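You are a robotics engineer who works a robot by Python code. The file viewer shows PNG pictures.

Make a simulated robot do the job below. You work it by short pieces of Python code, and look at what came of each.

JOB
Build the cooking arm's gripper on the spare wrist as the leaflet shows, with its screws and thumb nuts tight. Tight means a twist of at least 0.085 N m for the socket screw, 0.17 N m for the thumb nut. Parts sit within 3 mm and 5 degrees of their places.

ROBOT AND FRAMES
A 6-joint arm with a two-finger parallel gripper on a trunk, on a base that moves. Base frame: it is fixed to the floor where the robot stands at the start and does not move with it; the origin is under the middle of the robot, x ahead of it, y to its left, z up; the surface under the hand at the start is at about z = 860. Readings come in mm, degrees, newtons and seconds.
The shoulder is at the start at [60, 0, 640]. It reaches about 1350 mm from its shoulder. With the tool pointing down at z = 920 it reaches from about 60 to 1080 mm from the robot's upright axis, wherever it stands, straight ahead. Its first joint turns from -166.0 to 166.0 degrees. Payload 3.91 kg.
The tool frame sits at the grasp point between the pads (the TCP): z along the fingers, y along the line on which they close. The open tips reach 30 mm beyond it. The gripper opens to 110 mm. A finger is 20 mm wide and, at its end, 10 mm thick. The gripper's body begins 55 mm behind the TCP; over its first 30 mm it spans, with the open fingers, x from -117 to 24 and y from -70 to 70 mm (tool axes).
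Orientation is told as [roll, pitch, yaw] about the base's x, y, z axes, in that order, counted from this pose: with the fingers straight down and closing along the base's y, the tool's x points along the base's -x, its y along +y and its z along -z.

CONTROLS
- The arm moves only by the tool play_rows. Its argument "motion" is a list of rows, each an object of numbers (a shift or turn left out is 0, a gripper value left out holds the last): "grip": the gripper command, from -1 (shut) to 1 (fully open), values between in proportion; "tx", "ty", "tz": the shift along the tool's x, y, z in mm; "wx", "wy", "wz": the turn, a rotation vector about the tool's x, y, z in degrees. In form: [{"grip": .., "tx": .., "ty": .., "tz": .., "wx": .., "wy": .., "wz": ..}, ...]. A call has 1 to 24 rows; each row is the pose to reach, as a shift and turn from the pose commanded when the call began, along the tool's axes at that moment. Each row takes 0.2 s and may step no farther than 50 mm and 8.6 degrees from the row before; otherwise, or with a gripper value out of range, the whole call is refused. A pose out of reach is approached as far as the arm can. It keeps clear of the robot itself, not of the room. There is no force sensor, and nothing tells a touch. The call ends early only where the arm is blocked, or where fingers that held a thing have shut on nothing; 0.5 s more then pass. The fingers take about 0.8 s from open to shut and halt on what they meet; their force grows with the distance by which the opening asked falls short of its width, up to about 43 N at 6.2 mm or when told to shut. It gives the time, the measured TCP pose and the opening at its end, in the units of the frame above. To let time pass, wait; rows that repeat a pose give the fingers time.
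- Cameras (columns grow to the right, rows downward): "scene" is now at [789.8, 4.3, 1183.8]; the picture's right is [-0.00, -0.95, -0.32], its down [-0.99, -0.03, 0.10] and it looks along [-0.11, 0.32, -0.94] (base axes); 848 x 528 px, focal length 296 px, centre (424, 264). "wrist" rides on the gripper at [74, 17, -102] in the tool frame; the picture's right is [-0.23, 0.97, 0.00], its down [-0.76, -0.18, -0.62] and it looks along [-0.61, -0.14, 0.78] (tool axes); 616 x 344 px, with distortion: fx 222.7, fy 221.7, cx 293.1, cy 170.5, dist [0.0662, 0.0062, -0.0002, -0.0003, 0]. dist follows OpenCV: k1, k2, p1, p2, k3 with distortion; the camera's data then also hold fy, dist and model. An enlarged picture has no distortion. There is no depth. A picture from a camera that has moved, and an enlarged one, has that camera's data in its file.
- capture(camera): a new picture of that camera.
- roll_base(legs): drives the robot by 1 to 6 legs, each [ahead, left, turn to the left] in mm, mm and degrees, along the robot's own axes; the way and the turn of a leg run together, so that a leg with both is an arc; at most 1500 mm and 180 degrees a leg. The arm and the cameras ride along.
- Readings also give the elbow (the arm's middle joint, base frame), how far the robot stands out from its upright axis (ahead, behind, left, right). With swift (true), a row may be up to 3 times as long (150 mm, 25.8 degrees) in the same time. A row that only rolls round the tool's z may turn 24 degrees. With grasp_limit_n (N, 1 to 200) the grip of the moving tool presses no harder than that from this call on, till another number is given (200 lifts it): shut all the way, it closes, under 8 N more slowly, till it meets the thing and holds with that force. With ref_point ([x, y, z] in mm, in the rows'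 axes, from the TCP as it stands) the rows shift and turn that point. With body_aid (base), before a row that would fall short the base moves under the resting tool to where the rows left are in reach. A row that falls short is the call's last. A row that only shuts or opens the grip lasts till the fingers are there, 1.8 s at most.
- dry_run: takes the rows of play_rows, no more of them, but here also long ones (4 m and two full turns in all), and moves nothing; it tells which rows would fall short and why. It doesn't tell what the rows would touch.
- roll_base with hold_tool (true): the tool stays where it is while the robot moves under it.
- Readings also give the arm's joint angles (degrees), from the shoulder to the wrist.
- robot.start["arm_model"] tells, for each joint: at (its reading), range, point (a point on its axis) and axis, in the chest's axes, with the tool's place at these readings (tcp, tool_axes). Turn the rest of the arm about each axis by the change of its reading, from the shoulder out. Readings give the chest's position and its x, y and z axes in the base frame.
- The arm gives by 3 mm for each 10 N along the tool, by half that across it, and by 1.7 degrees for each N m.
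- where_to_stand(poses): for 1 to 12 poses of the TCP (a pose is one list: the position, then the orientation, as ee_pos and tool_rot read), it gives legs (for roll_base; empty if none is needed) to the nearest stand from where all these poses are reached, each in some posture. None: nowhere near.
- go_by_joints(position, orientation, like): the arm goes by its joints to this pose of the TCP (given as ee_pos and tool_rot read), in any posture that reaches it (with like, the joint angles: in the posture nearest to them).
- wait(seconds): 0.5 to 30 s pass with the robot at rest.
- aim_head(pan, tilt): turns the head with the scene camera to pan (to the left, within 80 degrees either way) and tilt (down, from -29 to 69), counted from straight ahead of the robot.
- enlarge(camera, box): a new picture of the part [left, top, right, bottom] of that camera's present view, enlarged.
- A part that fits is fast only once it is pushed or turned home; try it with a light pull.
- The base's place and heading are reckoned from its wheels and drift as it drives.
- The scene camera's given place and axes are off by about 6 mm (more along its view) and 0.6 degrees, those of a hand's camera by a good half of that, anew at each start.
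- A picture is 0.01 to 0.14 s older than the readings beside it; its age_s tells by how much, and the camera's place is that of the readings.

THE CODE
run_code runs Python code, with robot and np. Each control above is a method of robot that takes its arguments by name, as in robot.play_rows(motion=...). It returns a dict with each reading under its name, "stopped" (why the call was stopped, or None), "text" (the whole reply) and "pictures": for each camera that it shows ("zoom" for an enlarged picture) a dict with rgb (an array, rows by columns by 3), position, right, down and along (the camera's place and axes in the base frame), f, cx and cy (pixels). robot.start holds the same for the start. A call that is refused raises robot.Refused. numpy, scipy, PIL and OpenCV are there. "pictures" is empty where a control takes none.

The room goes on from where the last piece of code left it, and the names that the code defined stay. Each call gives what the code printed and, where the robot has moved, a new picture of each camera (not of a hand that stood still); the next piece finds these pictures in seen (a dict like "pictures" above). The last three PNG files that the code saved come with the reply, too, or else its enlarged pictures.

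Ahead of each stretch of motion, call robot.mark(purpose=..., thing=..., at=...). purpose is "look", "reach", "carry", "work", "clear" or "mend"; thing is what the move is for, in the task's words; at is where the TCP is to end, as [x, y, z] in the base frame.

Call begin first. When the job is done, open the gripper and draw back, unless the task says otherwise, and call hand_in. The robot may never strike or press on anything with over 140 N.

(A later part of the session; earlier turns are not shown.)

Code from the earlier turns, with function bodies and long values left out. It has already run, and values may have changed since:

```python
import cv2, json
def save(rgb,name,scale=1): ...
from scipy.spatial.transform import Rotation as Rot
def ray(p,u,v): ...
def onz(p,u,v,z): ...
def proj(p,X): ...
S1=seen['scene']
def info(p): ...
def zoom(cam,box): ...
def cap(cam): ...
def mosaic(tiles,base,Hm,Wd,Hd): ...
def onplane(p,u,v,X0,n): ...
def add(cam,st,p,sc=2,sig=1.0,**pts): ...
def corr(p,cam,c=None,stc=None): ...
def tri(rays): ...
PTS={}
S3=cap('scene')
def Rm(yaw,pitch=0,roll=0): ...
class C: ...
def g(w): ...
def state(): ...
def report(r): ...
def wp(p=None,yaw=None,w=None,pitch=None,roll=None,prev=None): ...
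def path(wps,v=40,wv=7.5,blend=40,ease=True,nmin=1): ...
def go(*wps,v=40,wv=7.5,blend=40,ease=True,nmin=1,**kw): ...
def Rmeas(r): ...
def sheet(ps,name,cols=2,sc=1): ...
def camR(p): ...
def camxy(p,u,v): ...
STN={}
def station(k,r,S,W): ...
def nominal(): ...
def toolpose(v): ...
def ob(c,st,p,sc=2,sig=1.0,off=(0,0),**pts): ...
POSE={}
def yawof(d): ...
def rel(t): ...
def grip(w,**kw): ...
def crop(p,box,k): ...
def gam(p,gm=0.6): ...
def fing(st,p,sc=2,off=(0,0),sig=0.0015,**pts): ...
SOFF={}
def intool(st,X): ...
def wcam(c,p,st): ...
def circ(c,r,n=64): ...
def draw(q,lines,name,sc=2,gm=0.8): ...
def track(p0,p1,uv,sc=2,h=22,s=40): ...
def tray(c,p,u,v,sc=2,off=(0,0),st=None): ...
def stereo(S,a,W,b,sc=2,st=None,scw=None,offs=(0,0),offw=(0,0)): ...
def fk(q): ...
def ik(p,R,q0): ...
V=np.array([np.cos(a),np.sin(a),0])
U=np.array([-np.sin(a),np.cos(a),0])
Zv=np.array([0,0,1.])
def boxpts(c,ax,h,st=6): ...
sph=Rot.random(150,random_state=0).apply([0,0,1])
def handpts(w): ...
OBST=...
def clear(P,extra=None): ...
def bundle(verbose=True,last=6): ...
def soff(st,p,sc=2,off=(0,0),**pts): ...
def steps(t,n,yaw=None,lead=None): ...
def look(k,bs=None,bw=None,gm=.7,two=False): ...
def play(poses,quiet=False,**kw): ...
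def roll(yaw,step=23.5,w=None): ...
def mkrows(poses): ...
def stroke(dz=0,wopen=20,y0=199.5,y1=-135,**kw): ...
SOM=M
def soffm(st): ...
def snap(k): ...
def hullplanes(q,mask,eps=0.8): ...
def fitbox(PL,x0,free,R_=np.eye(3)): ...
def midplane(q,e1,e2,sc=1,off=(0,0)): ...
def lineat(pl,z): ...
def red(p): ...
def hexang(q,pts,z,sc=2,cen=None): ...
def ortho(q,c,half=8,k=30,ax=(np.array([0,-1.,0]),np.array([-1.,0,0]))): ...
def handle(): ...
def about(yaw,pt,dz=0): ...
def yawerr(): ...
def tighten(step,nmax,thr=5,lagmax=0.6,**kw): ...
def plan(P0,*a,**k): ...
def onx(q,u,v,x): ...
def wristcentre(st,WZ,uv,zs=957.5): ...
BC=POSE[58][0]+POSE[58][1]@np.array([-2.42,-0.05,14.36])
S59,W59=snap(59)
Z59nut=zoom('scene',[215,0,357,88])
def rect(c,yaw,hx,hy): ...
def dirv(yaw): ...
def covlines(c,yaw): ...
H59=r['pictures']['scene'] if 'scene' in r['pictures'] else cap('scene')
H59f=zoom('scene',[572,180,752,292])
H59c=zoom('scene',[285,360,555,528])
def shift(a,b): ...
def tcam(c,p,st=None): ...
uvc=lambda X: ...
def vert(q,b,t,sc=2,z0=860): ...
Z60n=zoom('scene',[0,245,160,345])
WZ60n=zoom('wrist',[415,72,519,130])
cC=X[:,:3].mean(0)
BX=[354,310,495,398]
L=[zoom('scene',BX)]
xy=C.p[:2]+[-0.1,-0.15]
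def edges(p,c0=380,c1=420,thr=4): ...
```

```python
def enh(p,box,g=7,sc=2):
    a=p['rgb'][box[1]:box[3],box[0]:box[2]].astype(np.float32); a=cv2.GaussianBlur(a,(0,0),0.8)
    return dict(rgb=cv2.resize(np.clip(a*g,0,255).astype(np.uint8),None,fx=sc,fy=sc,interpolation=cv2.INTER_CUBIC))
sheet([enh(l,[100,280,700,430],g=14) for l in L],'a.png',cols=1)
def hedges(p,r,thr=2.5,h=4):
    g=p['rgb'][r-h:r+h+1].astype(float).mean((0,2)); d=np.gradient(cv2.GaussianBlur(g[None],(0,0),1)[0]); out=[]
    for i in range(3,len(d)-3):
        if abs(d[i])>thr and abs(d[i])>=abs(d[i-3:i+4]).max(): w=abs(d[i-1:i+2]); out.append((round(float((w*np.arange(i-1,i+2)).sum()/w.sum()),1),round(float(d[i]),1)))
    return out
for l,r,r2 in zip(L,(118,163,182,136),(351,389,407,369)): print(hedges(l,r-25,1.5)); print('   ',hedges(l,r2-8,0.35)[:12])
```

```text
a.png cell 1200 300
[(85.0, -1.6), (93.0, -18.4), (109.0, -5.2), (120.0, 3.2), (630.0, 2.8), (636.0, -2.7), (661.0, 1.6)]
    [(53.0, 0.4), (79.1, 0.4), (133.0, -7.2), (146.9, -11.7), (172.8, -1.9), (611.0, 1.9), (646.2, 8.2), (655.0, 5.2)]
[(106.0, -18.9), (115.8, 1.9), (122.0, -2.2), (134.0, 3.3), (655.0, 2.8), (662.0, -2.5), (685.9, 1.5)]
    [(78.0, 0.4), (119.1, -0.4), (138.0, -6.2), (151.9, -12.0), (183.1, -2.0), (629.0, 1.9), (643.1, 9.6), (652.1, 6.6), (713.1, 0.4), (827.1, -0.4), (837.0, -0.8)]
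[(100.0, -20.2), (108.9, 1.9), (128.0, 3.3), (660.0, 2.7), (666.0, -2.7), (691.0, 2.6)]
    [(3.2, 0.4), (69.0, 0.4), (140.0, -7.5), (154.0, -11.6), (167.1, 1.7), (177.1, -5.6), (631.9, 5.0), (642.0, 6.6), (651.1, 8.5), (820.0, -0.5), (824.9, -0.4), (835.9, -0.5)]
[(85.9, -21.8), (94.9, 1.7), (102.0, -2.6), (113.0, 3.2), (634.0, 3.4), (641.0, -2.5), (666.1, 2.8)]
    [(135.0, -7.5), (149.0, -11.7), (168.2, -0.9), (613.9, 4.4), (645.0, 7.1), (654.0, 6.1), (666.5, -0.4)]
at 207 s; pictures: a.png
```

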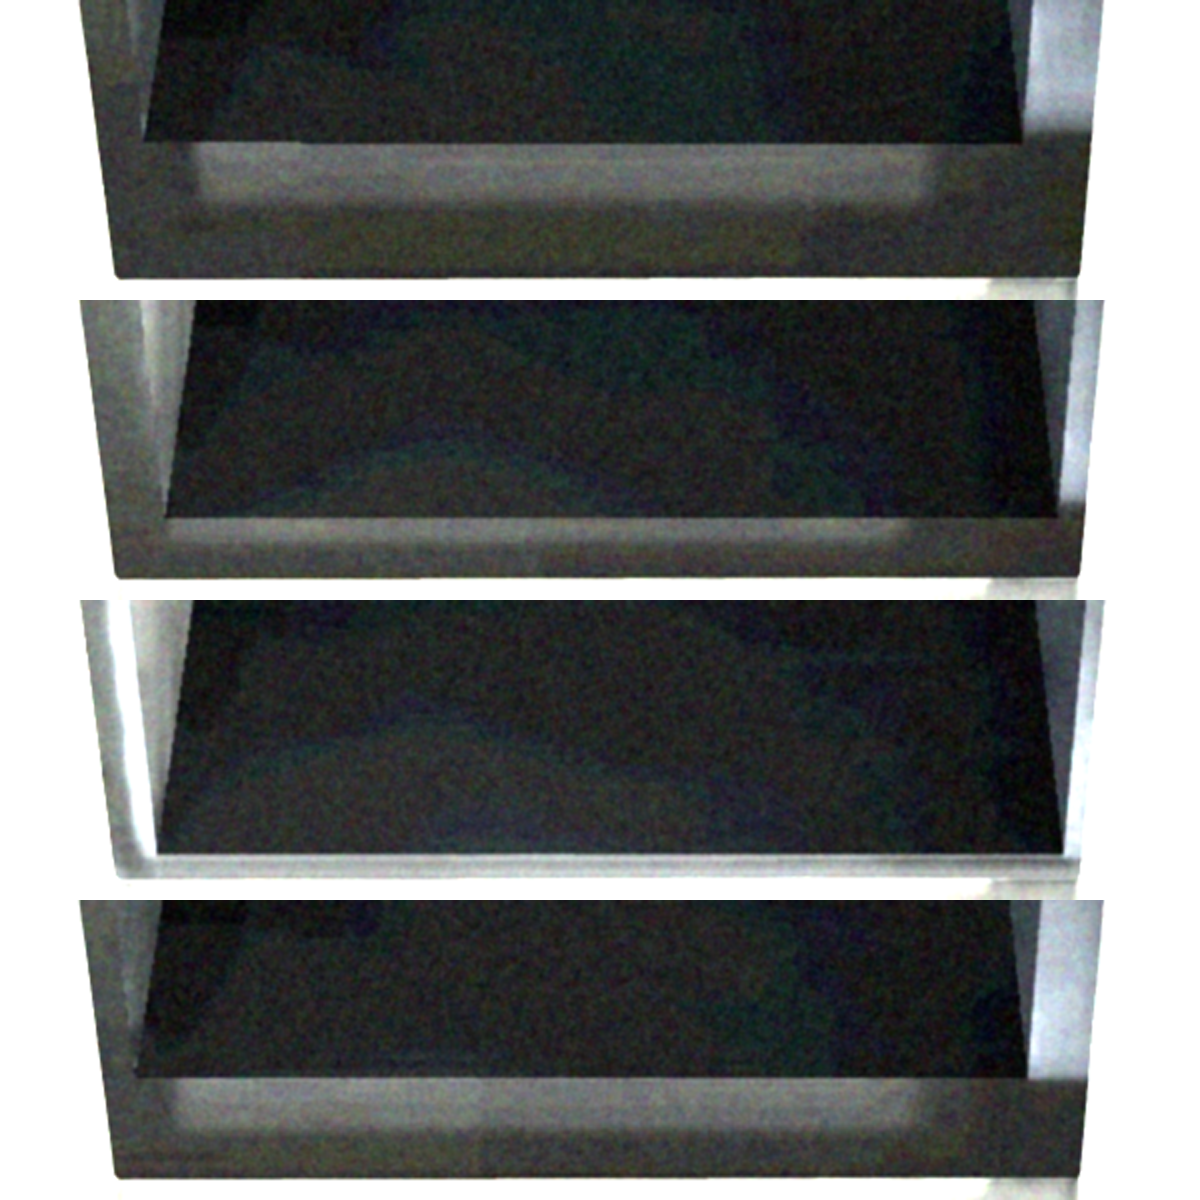

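```python
robot.mark(purpose='work',thing='cover',at=[577.5,323.5,1030.6])
xy=C.p[:2]+[-0.3,-0.2]
play([wp(p=[*xy,z]) for z in (1037,1042,1039,1033,1027,1021,1021,1027,1029.5,1030.1)])
L.append(zoom('scene',BX)); print(edges(L[-1])); print(hedges(L[-1],140,1.5)); print(yawerr())
```

```text
t 209.3 cmd [ 579.5   323.02 1030.1 ] [  0.    0.  109.9] | meas [577.3, 324.5, 1030.7] [0.2, 0.2, 109.9] d [-2.2   1.48  0.6 ] grip 56.6 j7 -77.8 stopped None
[184.3, 268.8, 407.4, 419.2, 464.0, 467.0, 470.8]
[(93.1, -22.1), (122.0, 3.2), (656.0, 2.6), (664.0, -2.3), (688.0, 2.0)]
(np.float64(0.016607484156417506), array([ 577.23,  323.99, 1030.33]))
at 209 s; pictures: scene, wrist, 623_zoom.png, 624_zoom.png, 625_zoom.png
```

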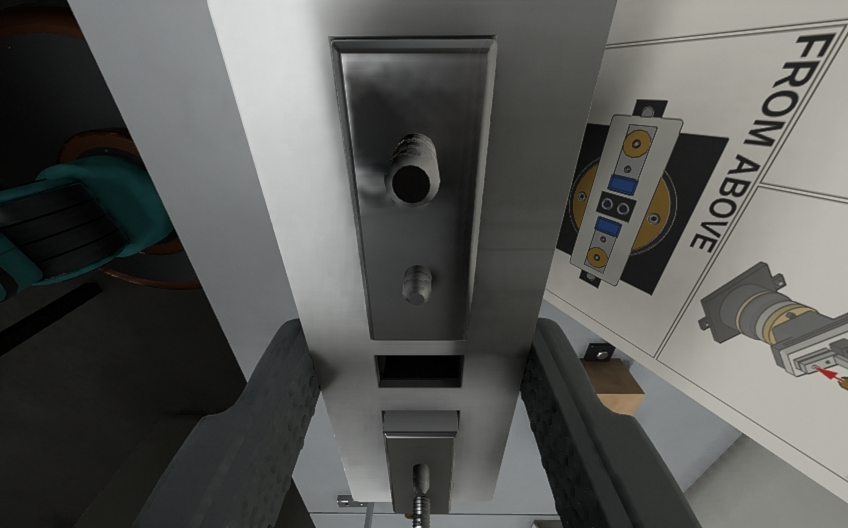

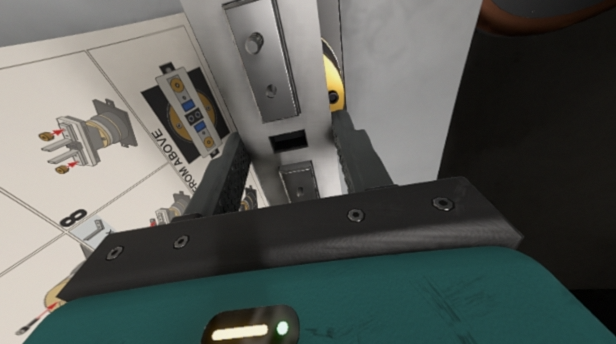

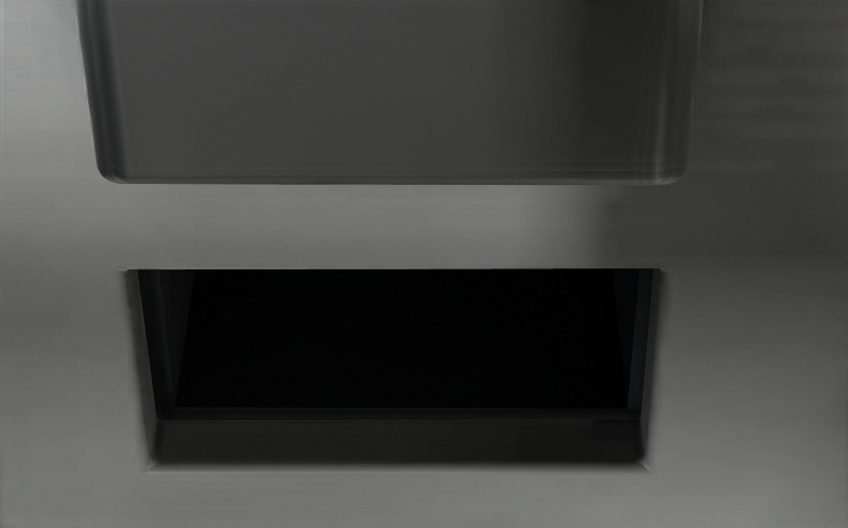

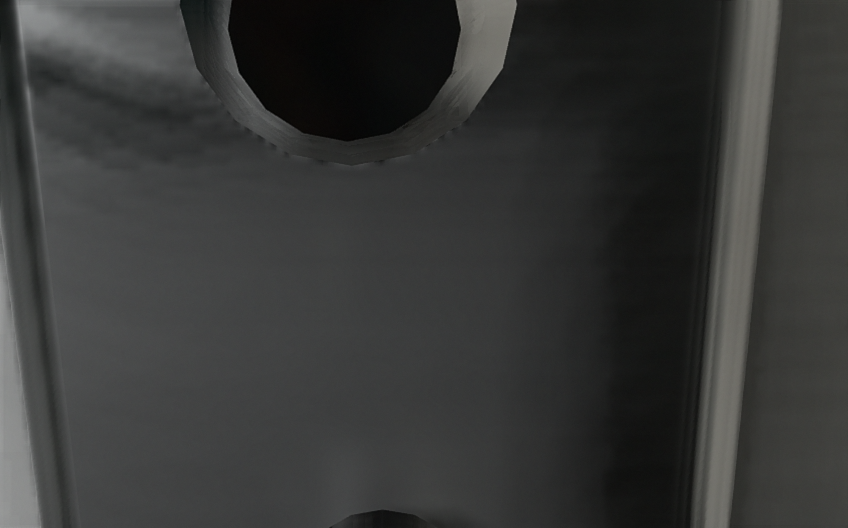

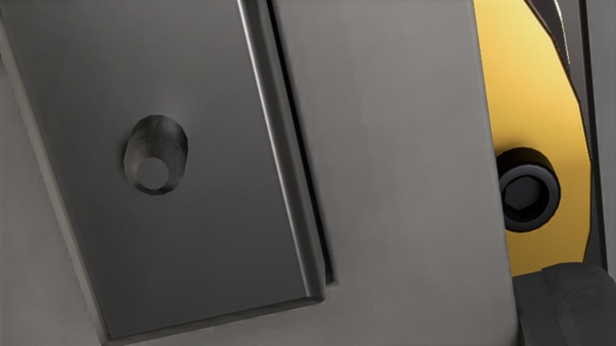

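```python
S67,W67=snap(67)
def floor(q,z=0,g=0.35):
    c=300*U+50*V+[0,0,z]; o=ortho(q,c,half=900,k=0.5,ax=(-U,-V)); return gam(o,g)
a=floor(H59); b=floor(S59)
for o in (a,b):
    for u0 in (0,560): cv2.circle(o['rgb'],(int((900-(u0-300))*0.5),int((900-(0-50))*0.5)),152,(0,255,0),1)
sheet([a,b],'a.png')
sheet([gam(H59,.35),gam(S59,.35),gam(S1,.4),gam(S3,.4)],'b.png')
print(SOM)
```

```text
st 67 pose [ 577.23  324.   1030.33] pose-cmd [-2.27  0.98  0.23] rot-cmd [-0.24  0.16  0.02] joints [-32.2, 1.2, 0.0, 93.0, -0.2, 85.9, -77.8]
a.png cell 900 900
b.png cell 900 600
[[ 0.11 -0.69  0.02]
 [ 0.42  1.23 -0.01]
 [-1.24  0.41 -0.01]]
at 209 s; pictures: a.png, b.png
```

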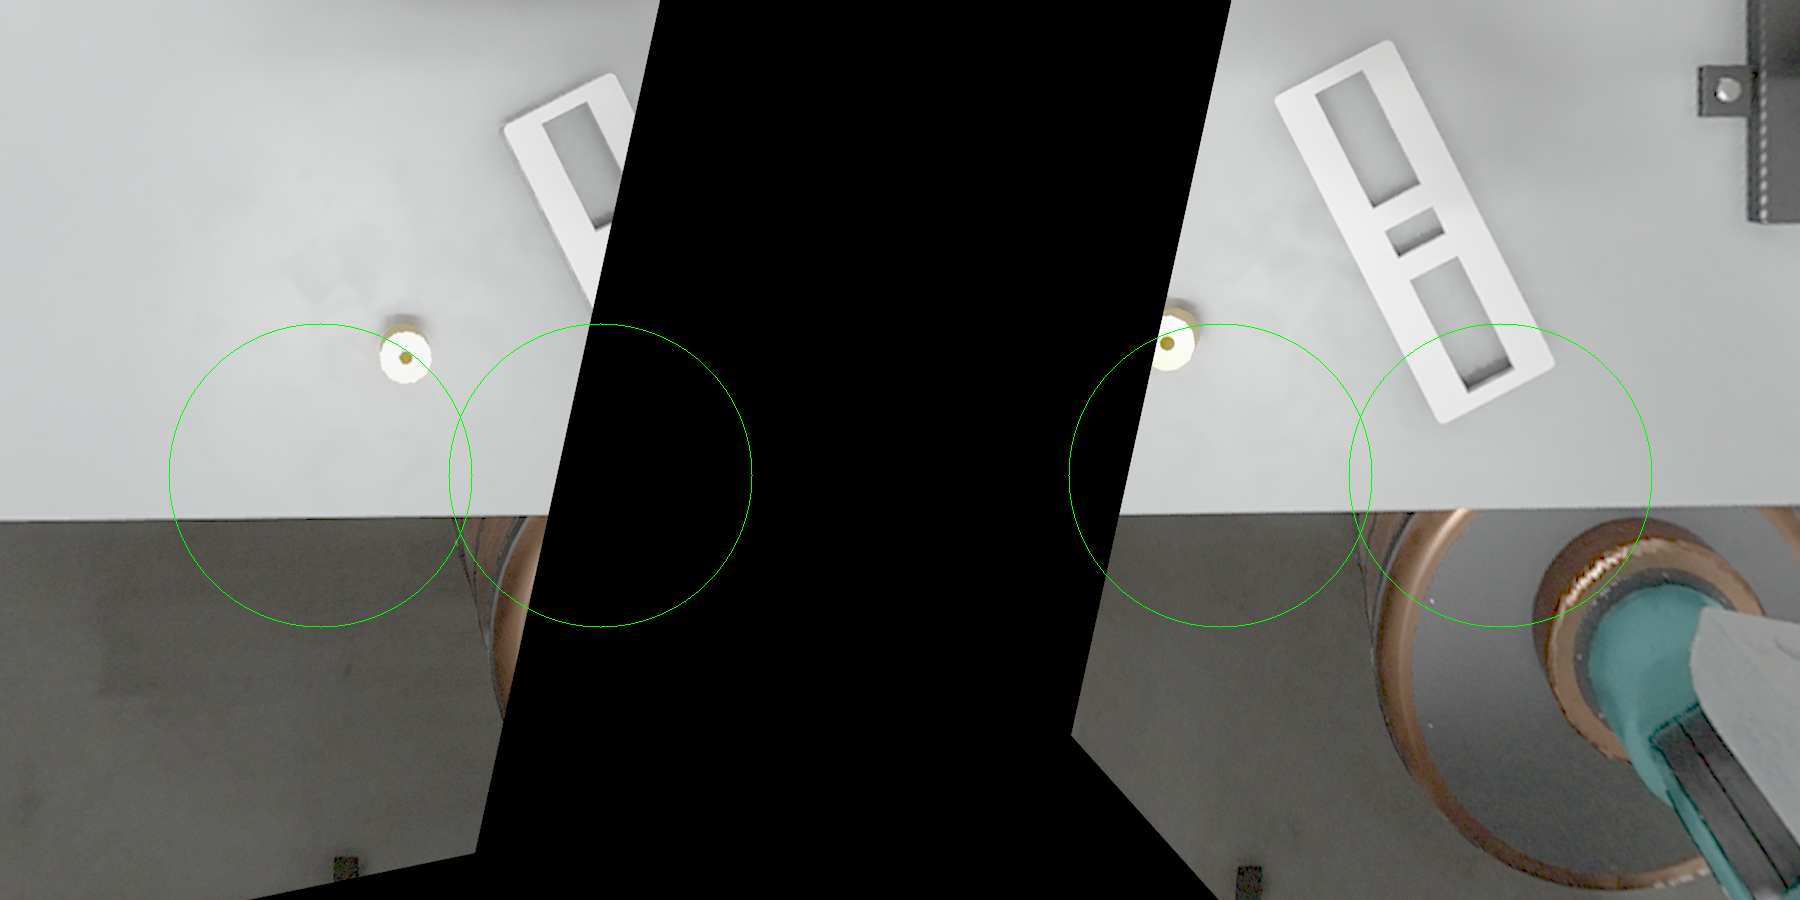

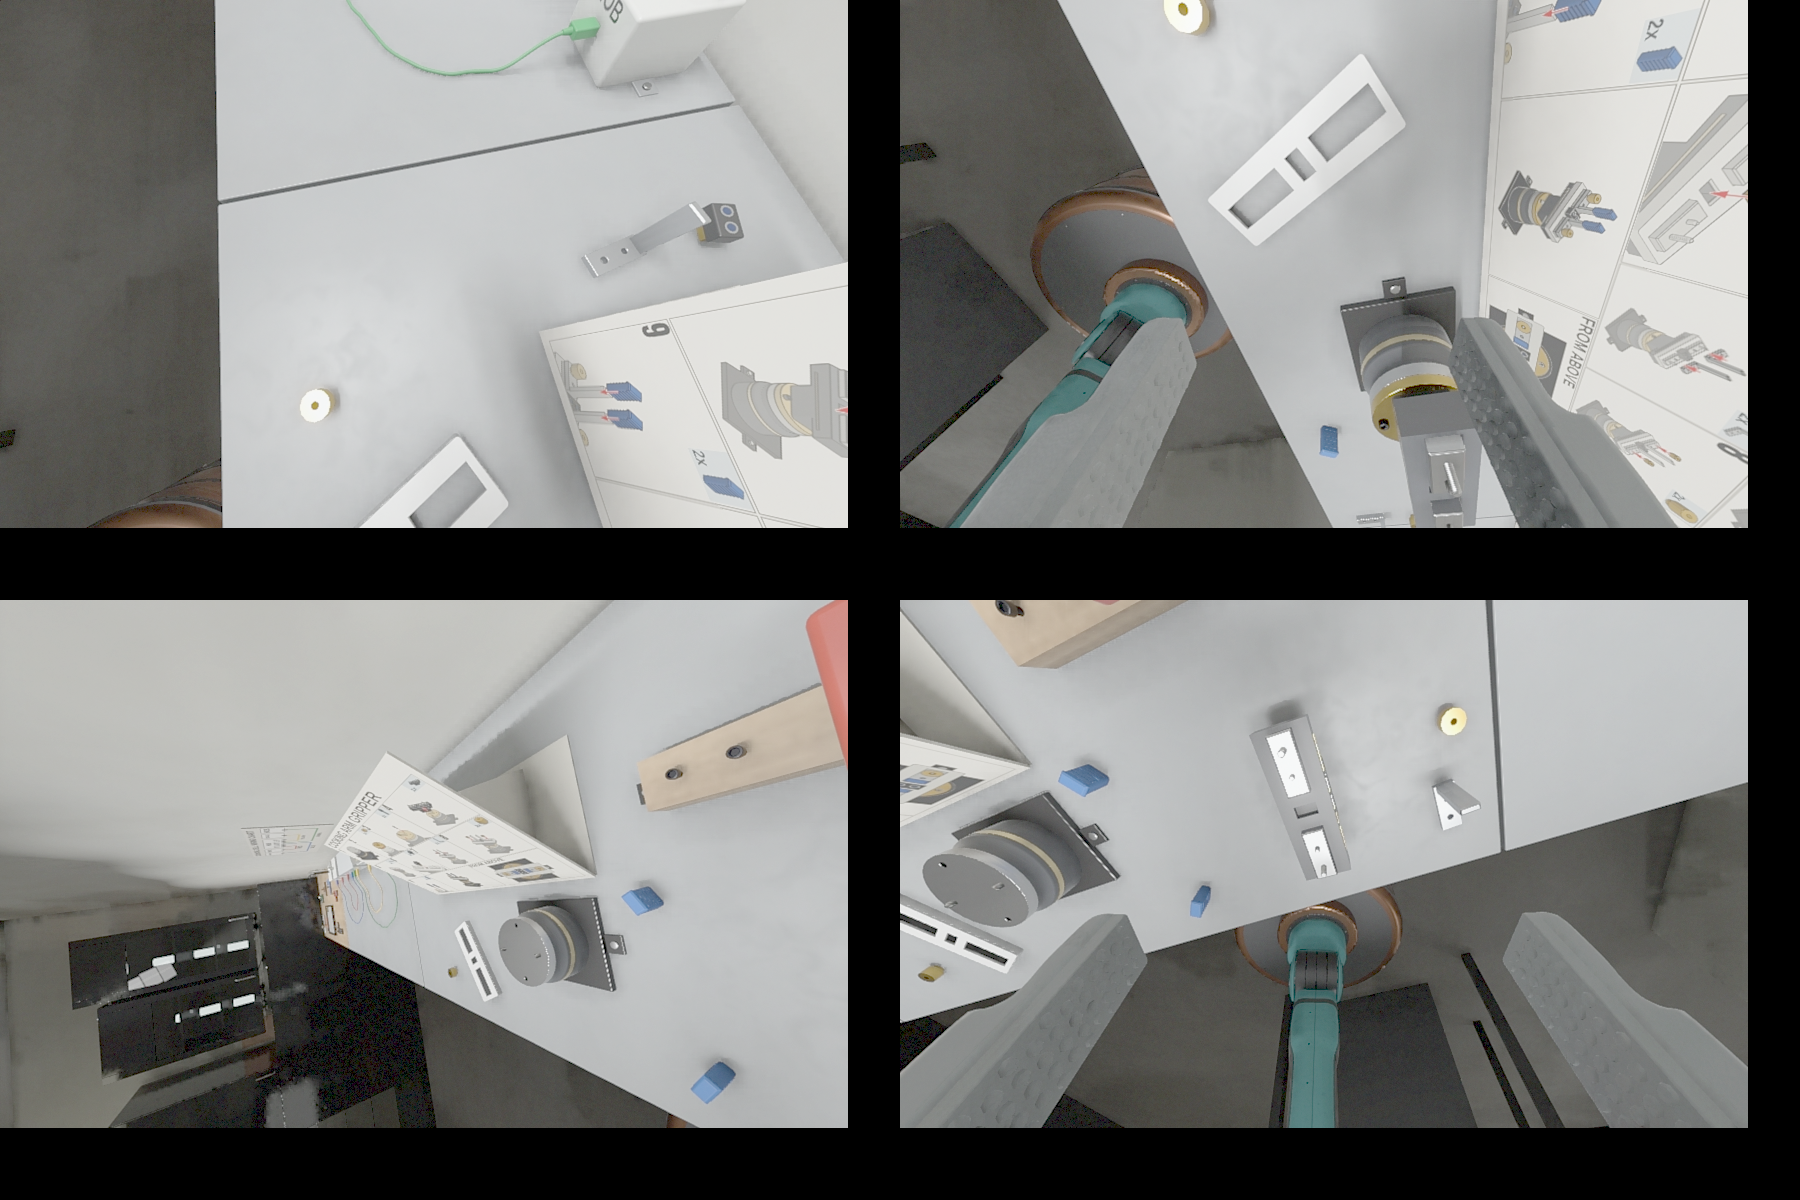

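```python
N2=stereo(Z60n,(232,347),WZ60n,(336,203),sc=1,st=60); NUT2=POSE[60][0]+POSE[60][1]@N2[:3]; print(N2,NUT2)
q=wcam('w',WZ60n,60); vs=np.array([onz(q,u-900,v,NUT2[2]) for u,v in [(1272,96),(1326,102),(1356,137),(1351,187),(1317,239),(1262,281),(1203,300),(1153,294),(1124,264),(1122,218),(1152,166),(1208,120)]])
d=vs-vs.mean(0); print(vs.mean(0),np.linalg.norm(d,axis=1),np.degrees(np.arctan2(d[:,1],d[:,0]))%30)
q=wcam('s',Z60n,60); t=onz(q,104,178,NUT2[2]); print('body bottom',tri([(t,Zv),ray(q,362,56)]))
print('H59 nut',onz(H59c,188/2,288/2,NUT2[2]),'S59 nut',onz(wcam('s',Z59nut,59),407,55,NUT2[2]))
print(Rm(0,20))
```

```text
[ -9.11 112.76  33.61   0.26] [367.67 597.11 877.69]
[367.65 597.27 877.69] [11.52 11.54 11.58 11.56 11.58 11.63 11.55 11.5  11.46 11.63 11.52 11.42] [11.67 12.24 11.28 11.88 12.23 11.54 11.61 11.43 11.1  11.51 12.42 11.62]
body bottom (array([376.34, 604.6 , 864.61]), [0.008218321485118642, 0.008218321484963743])
H59 nut [369.8  596.75 877.69] S59 nut [367.82 596.83 877.69]
[[-0.94  0.   -0.34]
 [ 0.    1.    0.  ]
 [ 0.34  0.   -0.94]]
at 209 s; pictures: none, as the robot has not moved
```

```python
_toolpose=toolpose
DRIFT=[np.zeros(3),np.eye(3)]
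def toolpose(v):
    p,R=_toolpose(v); return DRIFT[1]@p+DRIFT[0],DRIFT[1]@R
SW=np.array([-0.42,1.235,0.0]); S00=np.array([0.11,-0.69,0.02])
def soffm(st):
    SOFF[st]=S00+Rm(*STN[st]['cmd'][3:6]).T@SW+[0,0,SW[2]]; return SOFF[st]
def handpts(w):
    L=[boxpts([0,0,-100],np.eye(3),[30,75,45],8)]
    for t in np.linspace(0,1.25,9): L.append(np.array([-70,0,-50])*(1-t)+np.array([-110,0,-131])*t+24*sph)
    L+=[np.array([-100,0,-72])+20*sph,np.array([81,19,-111])+33*sph,np.array([50,12,-120])+24*sph]
    L+=[np.array([0,0,-z])+55*sph for z in (150,180,205)]
    for sg in (1,-1): L+=[boxpts([0,sg*(w/2+10),-27],np.eye(3),[12,10,28]),boxpts([0,sg*(w/2+5),15],np.eye(3),[10,5,15])]
    return np.concatenate(L)
def uvz(u,v,z): return u*U+v*V+z*Zv
OBST['leaflet']=np.vstack([OBST['leaflet'],OBST['leaflet'][OBST['leaflet']@U>440]+2*U])
OBST['hub']=boxpts(uvz(760,950,896),[U,V,Zv],[56,56,37])
F2=np.array([631.5,765.5,860.]); OBST['f2']=boxpts(F2+[0,0,38],[dirv(31),dirv(121),Zv],[3.5,9,38],3)
def rollbase(d):
    b0=np.array(C.last['robot x, y, heading']); h=np.radians(b0[2])
    r=robot.roll_base(legs=[[float(d[0]*np.cos(h)+d[1]*np.sin(h)),float(-d[0]*np.sin(h)+d[1]*np.cos(h)),0]]); b1=np.array(r['robot x, y, heading'])
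    Rz=Rot.from_euler('z',b1[2]-b0[2],degrees=True).as_matrix()
    p=DRIFT[1].T@(C.p-DRIFT[0]); p=Rz@(p-[*b0[:2],0])+[*b1[:2],0]; C.p=DRIFT[1]@p+DRIFT[0]; C.e=C.e+[b1[2]-b0[2],0,0]; C.last=r; print(b0,b1); report(r); return r
robot.mark(purpose='clear',thing='cover',at=[575,335,1100])
P=plan([wp(w=74)],[dict(p=[*C.p[:2],1065]),dict(p=[575,335,1100],yaw=93.3,pitch=20,w=40)],blend=15)
clear(P); print(P.round(0))
```

```text
rows 7 clearance {'leaflet': (99, 0), 'asm': (1, 0)}
[[ 579.  323. 1030.  110.    0.    0.   74.]
 [ 579.  323. 1046.  110.    0.    0.   74.]
 [ 579.  325. 1069.  107.    3.    0.   68.]
 [ 578.  328. 1080.  103.    9.    0.   59.]
 [ 576.  332. 1090.   98.   14.    0.   49.]
 [ 575.  334. 1097.   95.   18.    0.   43.]
 [ 575.  335. 1100.   93.   20.    0.   40.]]
at 209 s; pictures: none, as the robot has not moved
```

```python
play(P)
S68,W68=snap(68); Z68=zoom('scene',[274,60,724,340]); save(gam(Z68,.8)['rgb'],'b.png',1)
robot.mark(purpose='reach',thing='camera (two-lens sensor)',at=[693,795,910])
r=rollbase(440*U)
S69,W69=snap(69); save(gam(S69,.7)['rgb'],'a.png',2)
```

```text
t 211.4 cmd [ 575.  335. 1100.] [ 0.  20.  93.3] | meas [571.6, 333.7, 1103.1] [-0.1, 20.0, 93.4] d [-3.4 -1.3  3.1] grip 40.1 j7 -57.2 stopped None
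st 68 pose [ 572.09  334.04 1102.8 ] pose-cmd [-2.91 -0.96  2.8 ] rot-cmd [ 0.02 -0.08  0.12] joints [-38.6, 5.3, 0.0, 82.0, -16.8, 103.7, -57.2]
[ 0.3 -1.   0.1] [-141.9  431.5   -0.3]
t 214.2 cmd [ 435.13  763.48 1100.  ] [ 0.  20.  92.9] | meas [433.8, 761.8, 1102.6] [0.1, 20.0, 93.1] d [-1.33 -1.68  2.6 ] grip 40.1 j7 -57.3 stopped None
st 69 pose [ 433.09  761.75 1102.77] pose-cmd [-2.04 -1.73  2.77] rot-cmd [0.08 0.03 0.17] joints [-38.5, 5.3, 0.0, 82.0, -16.8, 103.7, -57.3]
at 214 s; pictures: scene, wrist, b.png, a.png
```

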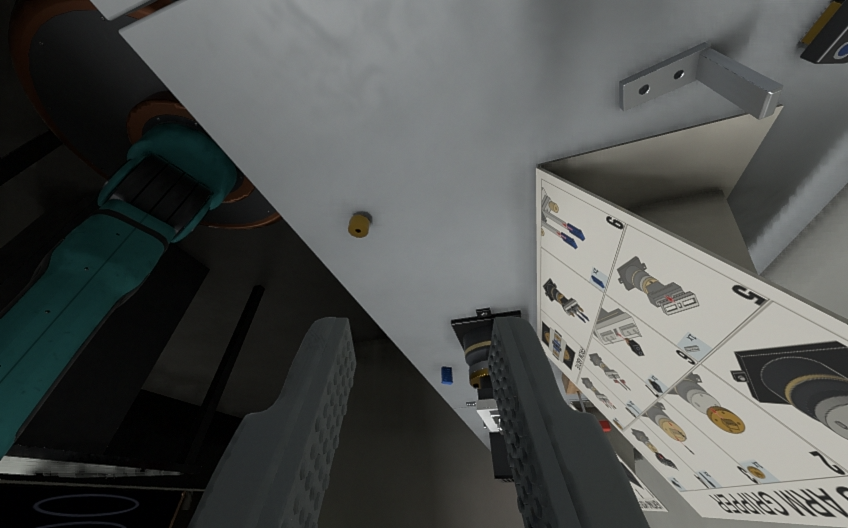

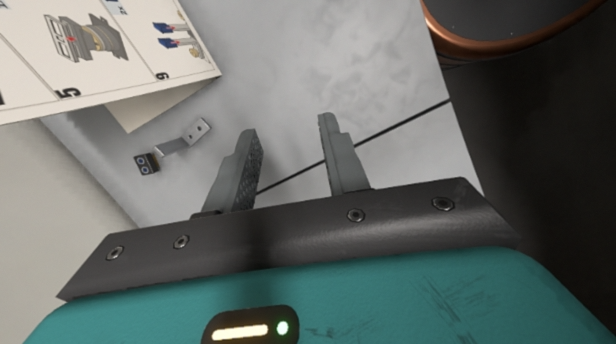

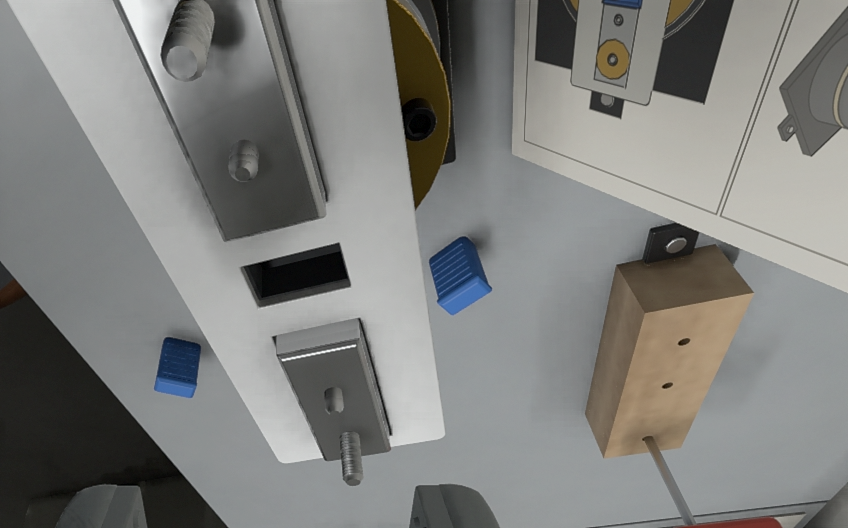

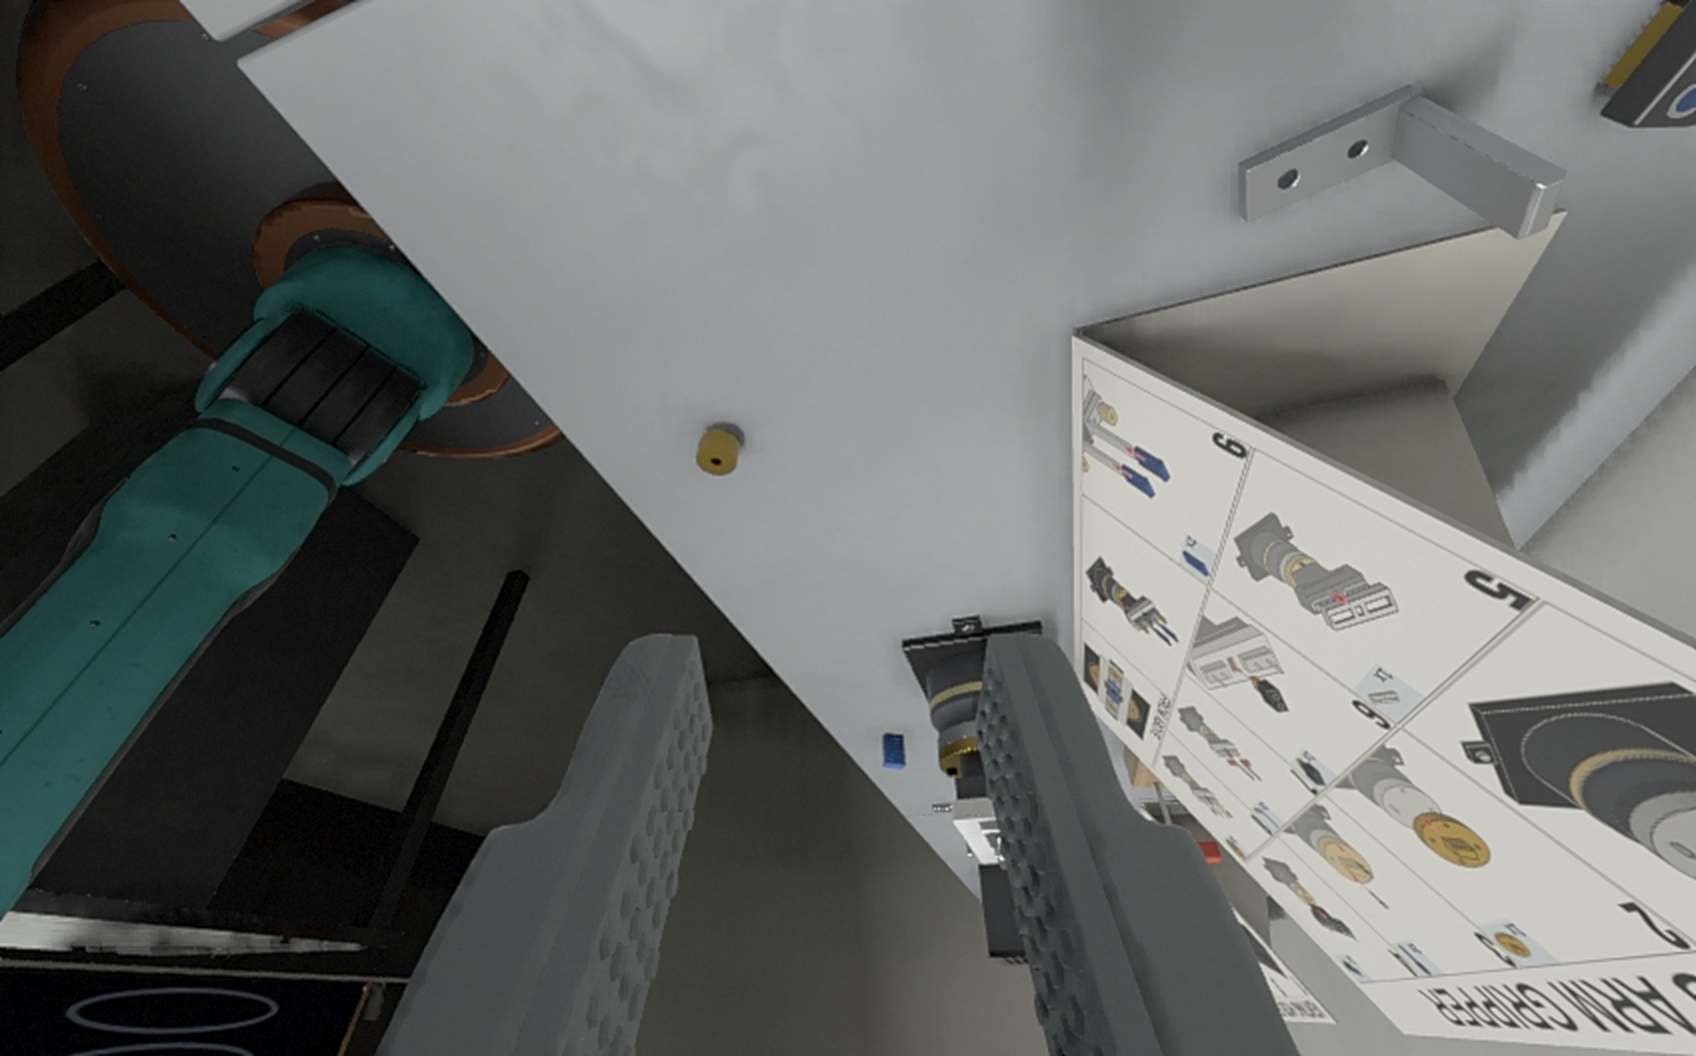

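```python
Z69n=zoom('scene',[290,180,431,268]); Z69b=zoom('scene',[420,280,561,368]); Z69f=zoom('scene',[605,20,795,138]); WZ69=zoom('wrist',[120,110,236,175])
sheet([gam(Z69n,.7),gam(Z69b,.6),gam(Z69f,.8),gam(WZ69,.7)],'a.png'); save(gam(WZ69,.7)['rgb'],'b.png',2)
print(PTS.keys()); print(proj(wcam('s',Z69n,69),NUT2[None]),proj(wcam('s',Z69b,69),PTS['wboltL'][None]),PTS['wboltL'])
```

```text
a.png cell 900 600
dict_keys(['bFL', 'bFR', 'bNL', 'bNR', 'bolt', 'f1NL', 'flF', 'flN', 'hA', 'hB', 'hC', 'hD', 'kbNR', 'ktFL', 'ktFR', 'ktNL', 'ktNR', 'nut1', 'pinF', 'sFL', 'sNL', 'sNR', 'sc1', 'sc2', 'studF', 'wbolt', 'hA5', 'hB5', 'hC5', 'hD5', 'hA6', 'hB6', 'hC6', 'hD6', 'pinL', 'pinR', 'hA7', 'hC7', 'wboltL', 'hd18', 'hd20', 'pF', 'pL', 'pN', 'pR', 'hd21'])
[[407.96 324.02]] [[379.47 217.56]] [550.41 400.66 866.94]
at 214 s; pictures: a.png, b.png
```

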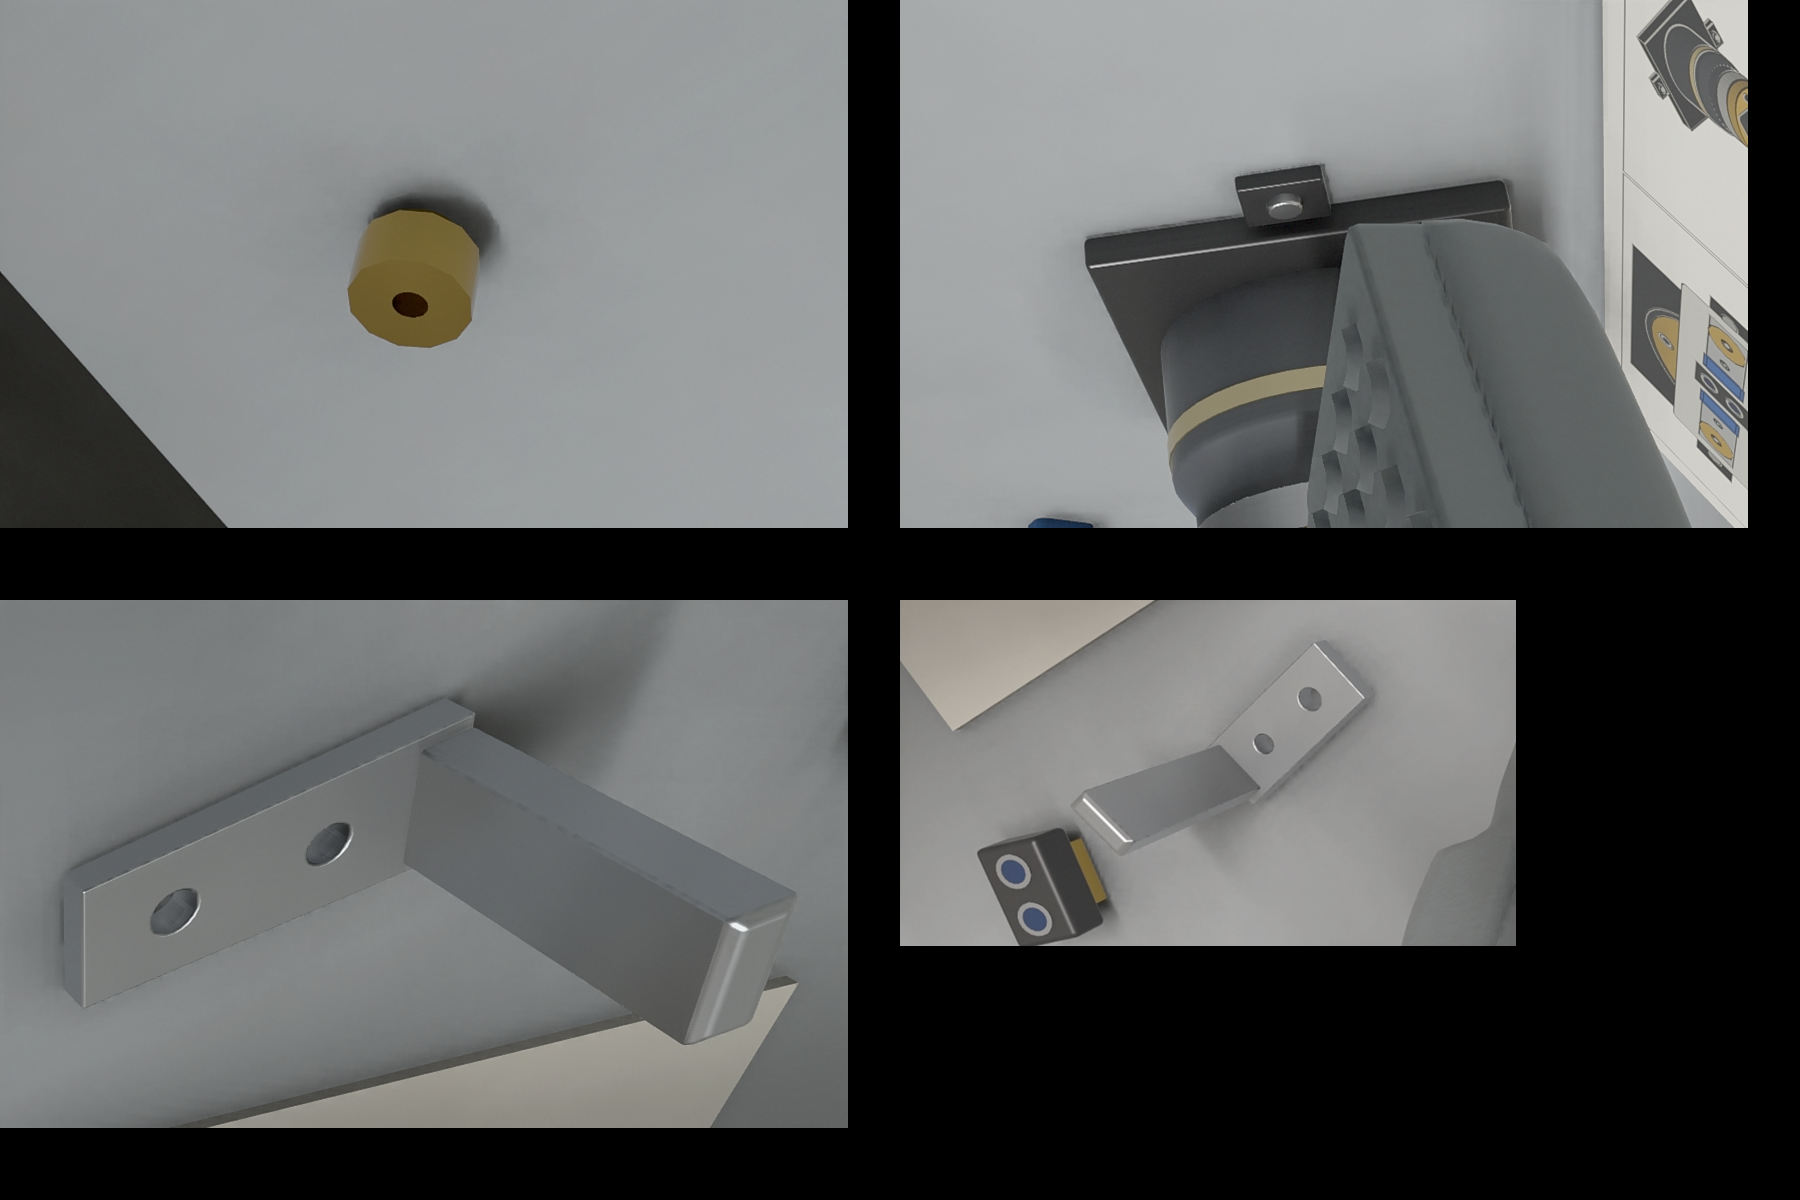

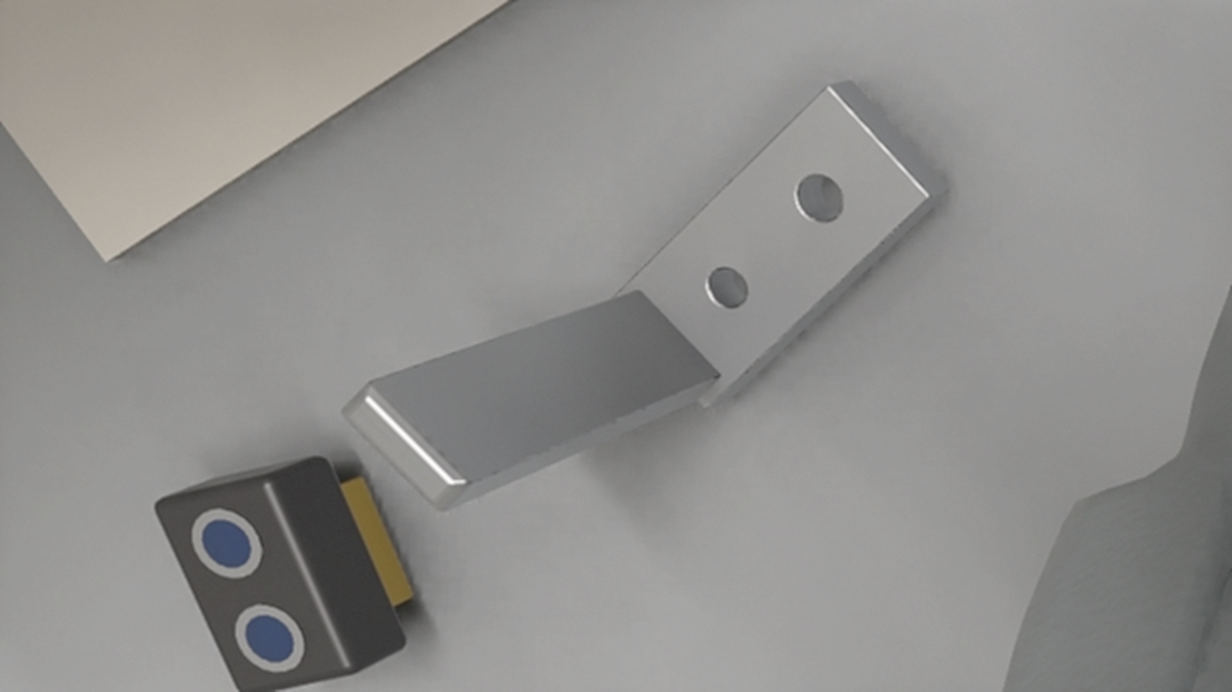

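```python
qn,qb,qf,qw=wcam('s',Z69n,69),wcam('s',Z69b,69),wcam('s',Z69f,69),wcam('w',WZ69,69)
M=[(onz(qn,410,304.5,NUT2[2]),NUT2),(onz(qb,385.5,210,866.94),PTS['wboltL']),(onz(qf,175,312,868),onz(H59f,152.5,377,868)),(onz(qf,329,244,868),onz(H59f,247,334,868)),(onz(qw,409.5,99,868),onz(H59f,152.5,377,868)),(onz(qw,363.5,143.5,868),onz(H59f,247,334,868))]
for a,b in M: print(a,b-a)
def fitdrift(M,st,rot=True):
    A=np.array([m[0] for m in M]); B=np.array([m[1] for m in M]); a=A-A.mean(0); b=B-B.mean(0)
    th=np.arctan2((a[:,0]*b[:,1]-a[:,1]*b[:,0]).sum(),(a[:,:2]*b[:,:2]).sum()) if rot else 0
    Rz=Rot.from_euler('z',th).as_matrix(); t=B.mean(0)-Rz@A.mean(0); t[2]=0
    print('drift',np.degrees(th),t,'res',np.linalg.norm((A@Rz.T+t-B)[:,:2],axis=1)); return t,Rz
def applydrift(t,Rz,st):
    DRIFT[0]=Rz@DRIFT[0]+t; DRIFT[1]=Rz@DRIFT[1]; POSE[st]=(Rz@POSE[st][0]+t,Rz@POSE[st][1]); C.p=Rz@C.p+t; C.e=C.e+[np.degrees(np.arctan2(Rz[1,0],Rz[0,0])),0,0]
t,Rz=fitdrift(M[:3],69)
```

```text
[368.69 602.23 877.69] [-1.01 -5.11  0.  ]
[551.23 404.94 866.94] [-0.82 -4.28  0.  ]
[602.09 753.12 868.  ] [-2.08 -6.45  0.  ]
[620.97 764.29 868.  ] [-2.08 -6.29  0.  ]
[602.05 752.94 868.  ] [-2.04 -6.28  0.  ]
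[620.91 764.05 868.  ] [-2.02 -6.05  0.  ]
drift 0.07698469756315397 [-0.51 -5.96  0.  ] res [0.47 0.98 1.41]
at 214 s; pictures: none, as the robot has not moved
```

```python
t,Rz=fitdrift(M[:2],69,rot=False); applydrift(t,Rz,69)
qf,qw=wcam('s',Z69f,69),wcam('w',WZ69,69)
off=onz(qw,409.5,99,868)-onz(H59f,152.5,377,868); Hf=dict(H59f); Hf['position']=H59f['position']+off
la,e1=tri([ray(Hf,1461/2,292/2),ray(qw,270/2,637/2)]); lb,e2=tri([ray(Hf,1504/2,447/2),ray(qw,227/2,543/2)]); SEN=(la+lb)/2; print(la,lb,e1,e2,uvc(SEN),np.degrees(np.arctan2(*(la-lb)[1::-1])))
p1,p2=onz(qw,361/2,477/2,860.3),onz(qw,413/2,599/2,860.3); print('plug',p1,p2,np.linalg.norm(p1-p2),(p1+p2)/2-SEN,np.degrees(np.arctan2(*(p2-p1)[1::-1])))
h1,h2=onz(qf,175,312,868),onz(qf,329,244,868); print(h1,h2,np.linalg.norm(h1-h2),np.degrees(np.arctan2(*(h2-h1)[1::-1])))
F2H=(h1,h2)
def tcpfor(X,pt,yaw,pitch): return np.array(X)-Rm(yaw,pitch)@np.array(pt,float)
GS=tcpfor(SEN+[0,0,-0.5],[0,0,17],93.3,20); print(GS,uvc(GS))
OBST['f2']=boxpts(F2+off+[0,0,38],[dirv(31),dirv(121),Zv],[3.5,9,38],3)
pre=GS+10*dirv(93.3)+[0,0,26]
P=path([dict(p=uvz(590,860,1010),yaw=93.3,w=38),dict(p=GS+35*dirv(93.3)+[0,0,55]),dict(p=pre)],blend=40,v=45)
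clear(np.vstack([P,wp(p=GS,prev=P[-1])])); print([tuple(uvc(q[:3])) for q in P][-6:])
print(robot.dry_run(motion=mkrows(P))['text'])
```

```text
drift 0.0 [-0.92 -4.69  0.  ] res [0.43 0.43]
[699.23 799.69 888.89] [700.85 784.09 888.27] [0.016452129257244177, 0.016452129257221827] [0.015525178265063121, 0.0155251782650451] [512.8 924.2 888.6] 95.94229006883268
plug [696.89 781.44 860.3 ] [695.53 803.12 860.3 ] 21.722910892804244 [ -3.83   0.4  -28.28] 93.59440822420292
[601.17 748.42 868.  ] [620.06 759.6  868.  ] 21.945137054160675 30.622642232465502
[699.71 797.69 904.05] [518.4 925.8 904.1]
rows 11 clearance {'leaflet': (25, 9), 'wall': (14, 8), 'hub': (48, 8), 'f2': (30, 10)}
[(np.float64(586.4), np.float64(824.3), np.float64(1026.3)), (np.float64(584.6), np.float64(862.0), np.float64(1007.0)), (np.float64(571.8), np.float64(896.2), np.float64(985.6)), (np.float64(553.7), np.float64(926.1), np.float64(961.7)), (np.float64(536.9), np.float64(931.2), np.float64(940.8)), (np.float64(528.0), np.float64(928.6), np.float64(930.1))]
every row is in reach
at 214 s; pictures: scene, wrist
```

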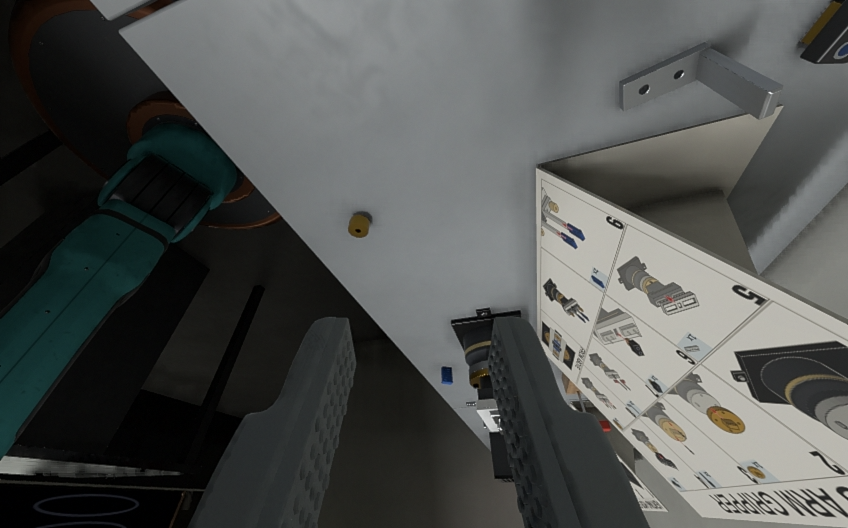

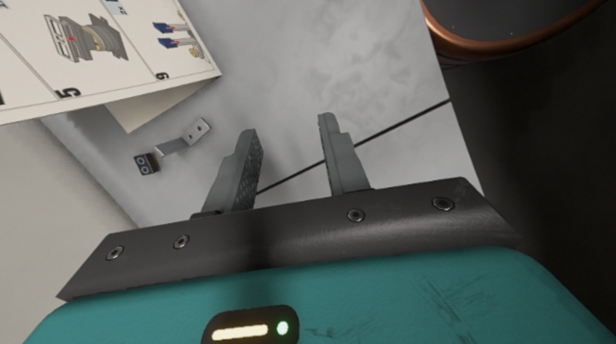

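```python
GS=tcpfor(SEN+[0,0,-0.3],[0,0,23],93.5,20); pre=GS+7*dirv(93.5)+[0,0,19]-2*V
P=path([dict(p=uvz(585,855,1010),yaw=93.5,w=38),dict(p=uvz(548,915,965)),dict(p=pre)],blend=40,v=45)
clear(np.vstack([P,wp(p=GS,prev=P[-1])]))
robot.mark(purpose='reach',thing='camera (two-lens sensor)',at=[round(float(x),1) for x in GS])
play(P)
Z,WZ=look(70,[304,220,544,370],[230,85,350,152],two=True); print(intool(70,SEN))
```

```text
rows 11 clearance {'leaflet': (23, 9), 'wall': (19, 10), 'hub': (49, 9), 'f2': (28, 7)}
t 216.6 cmd [697.25 806.06 928.89] [ 0.  20.  93.5] | meas [696.1, 808.1, 931.7] [-0.2, 20.0, 93.4] d [-1.15  2.04  2.81] grip 37.6 j7 -63.2 stopped None
st 70 pose [694.94 803.27 931.45] pose-cmd [-2.31 -2.79  2.55] rot-cmd [-0.01 -0.16  0.  ] joints [-30.5, 30.1, 0.0, 64.7, -18.0, 93.8, -63.2]
[-3.71 -4.28 44.28]
at 217 s; pictures: scene, wrist, a.png, b.png
```

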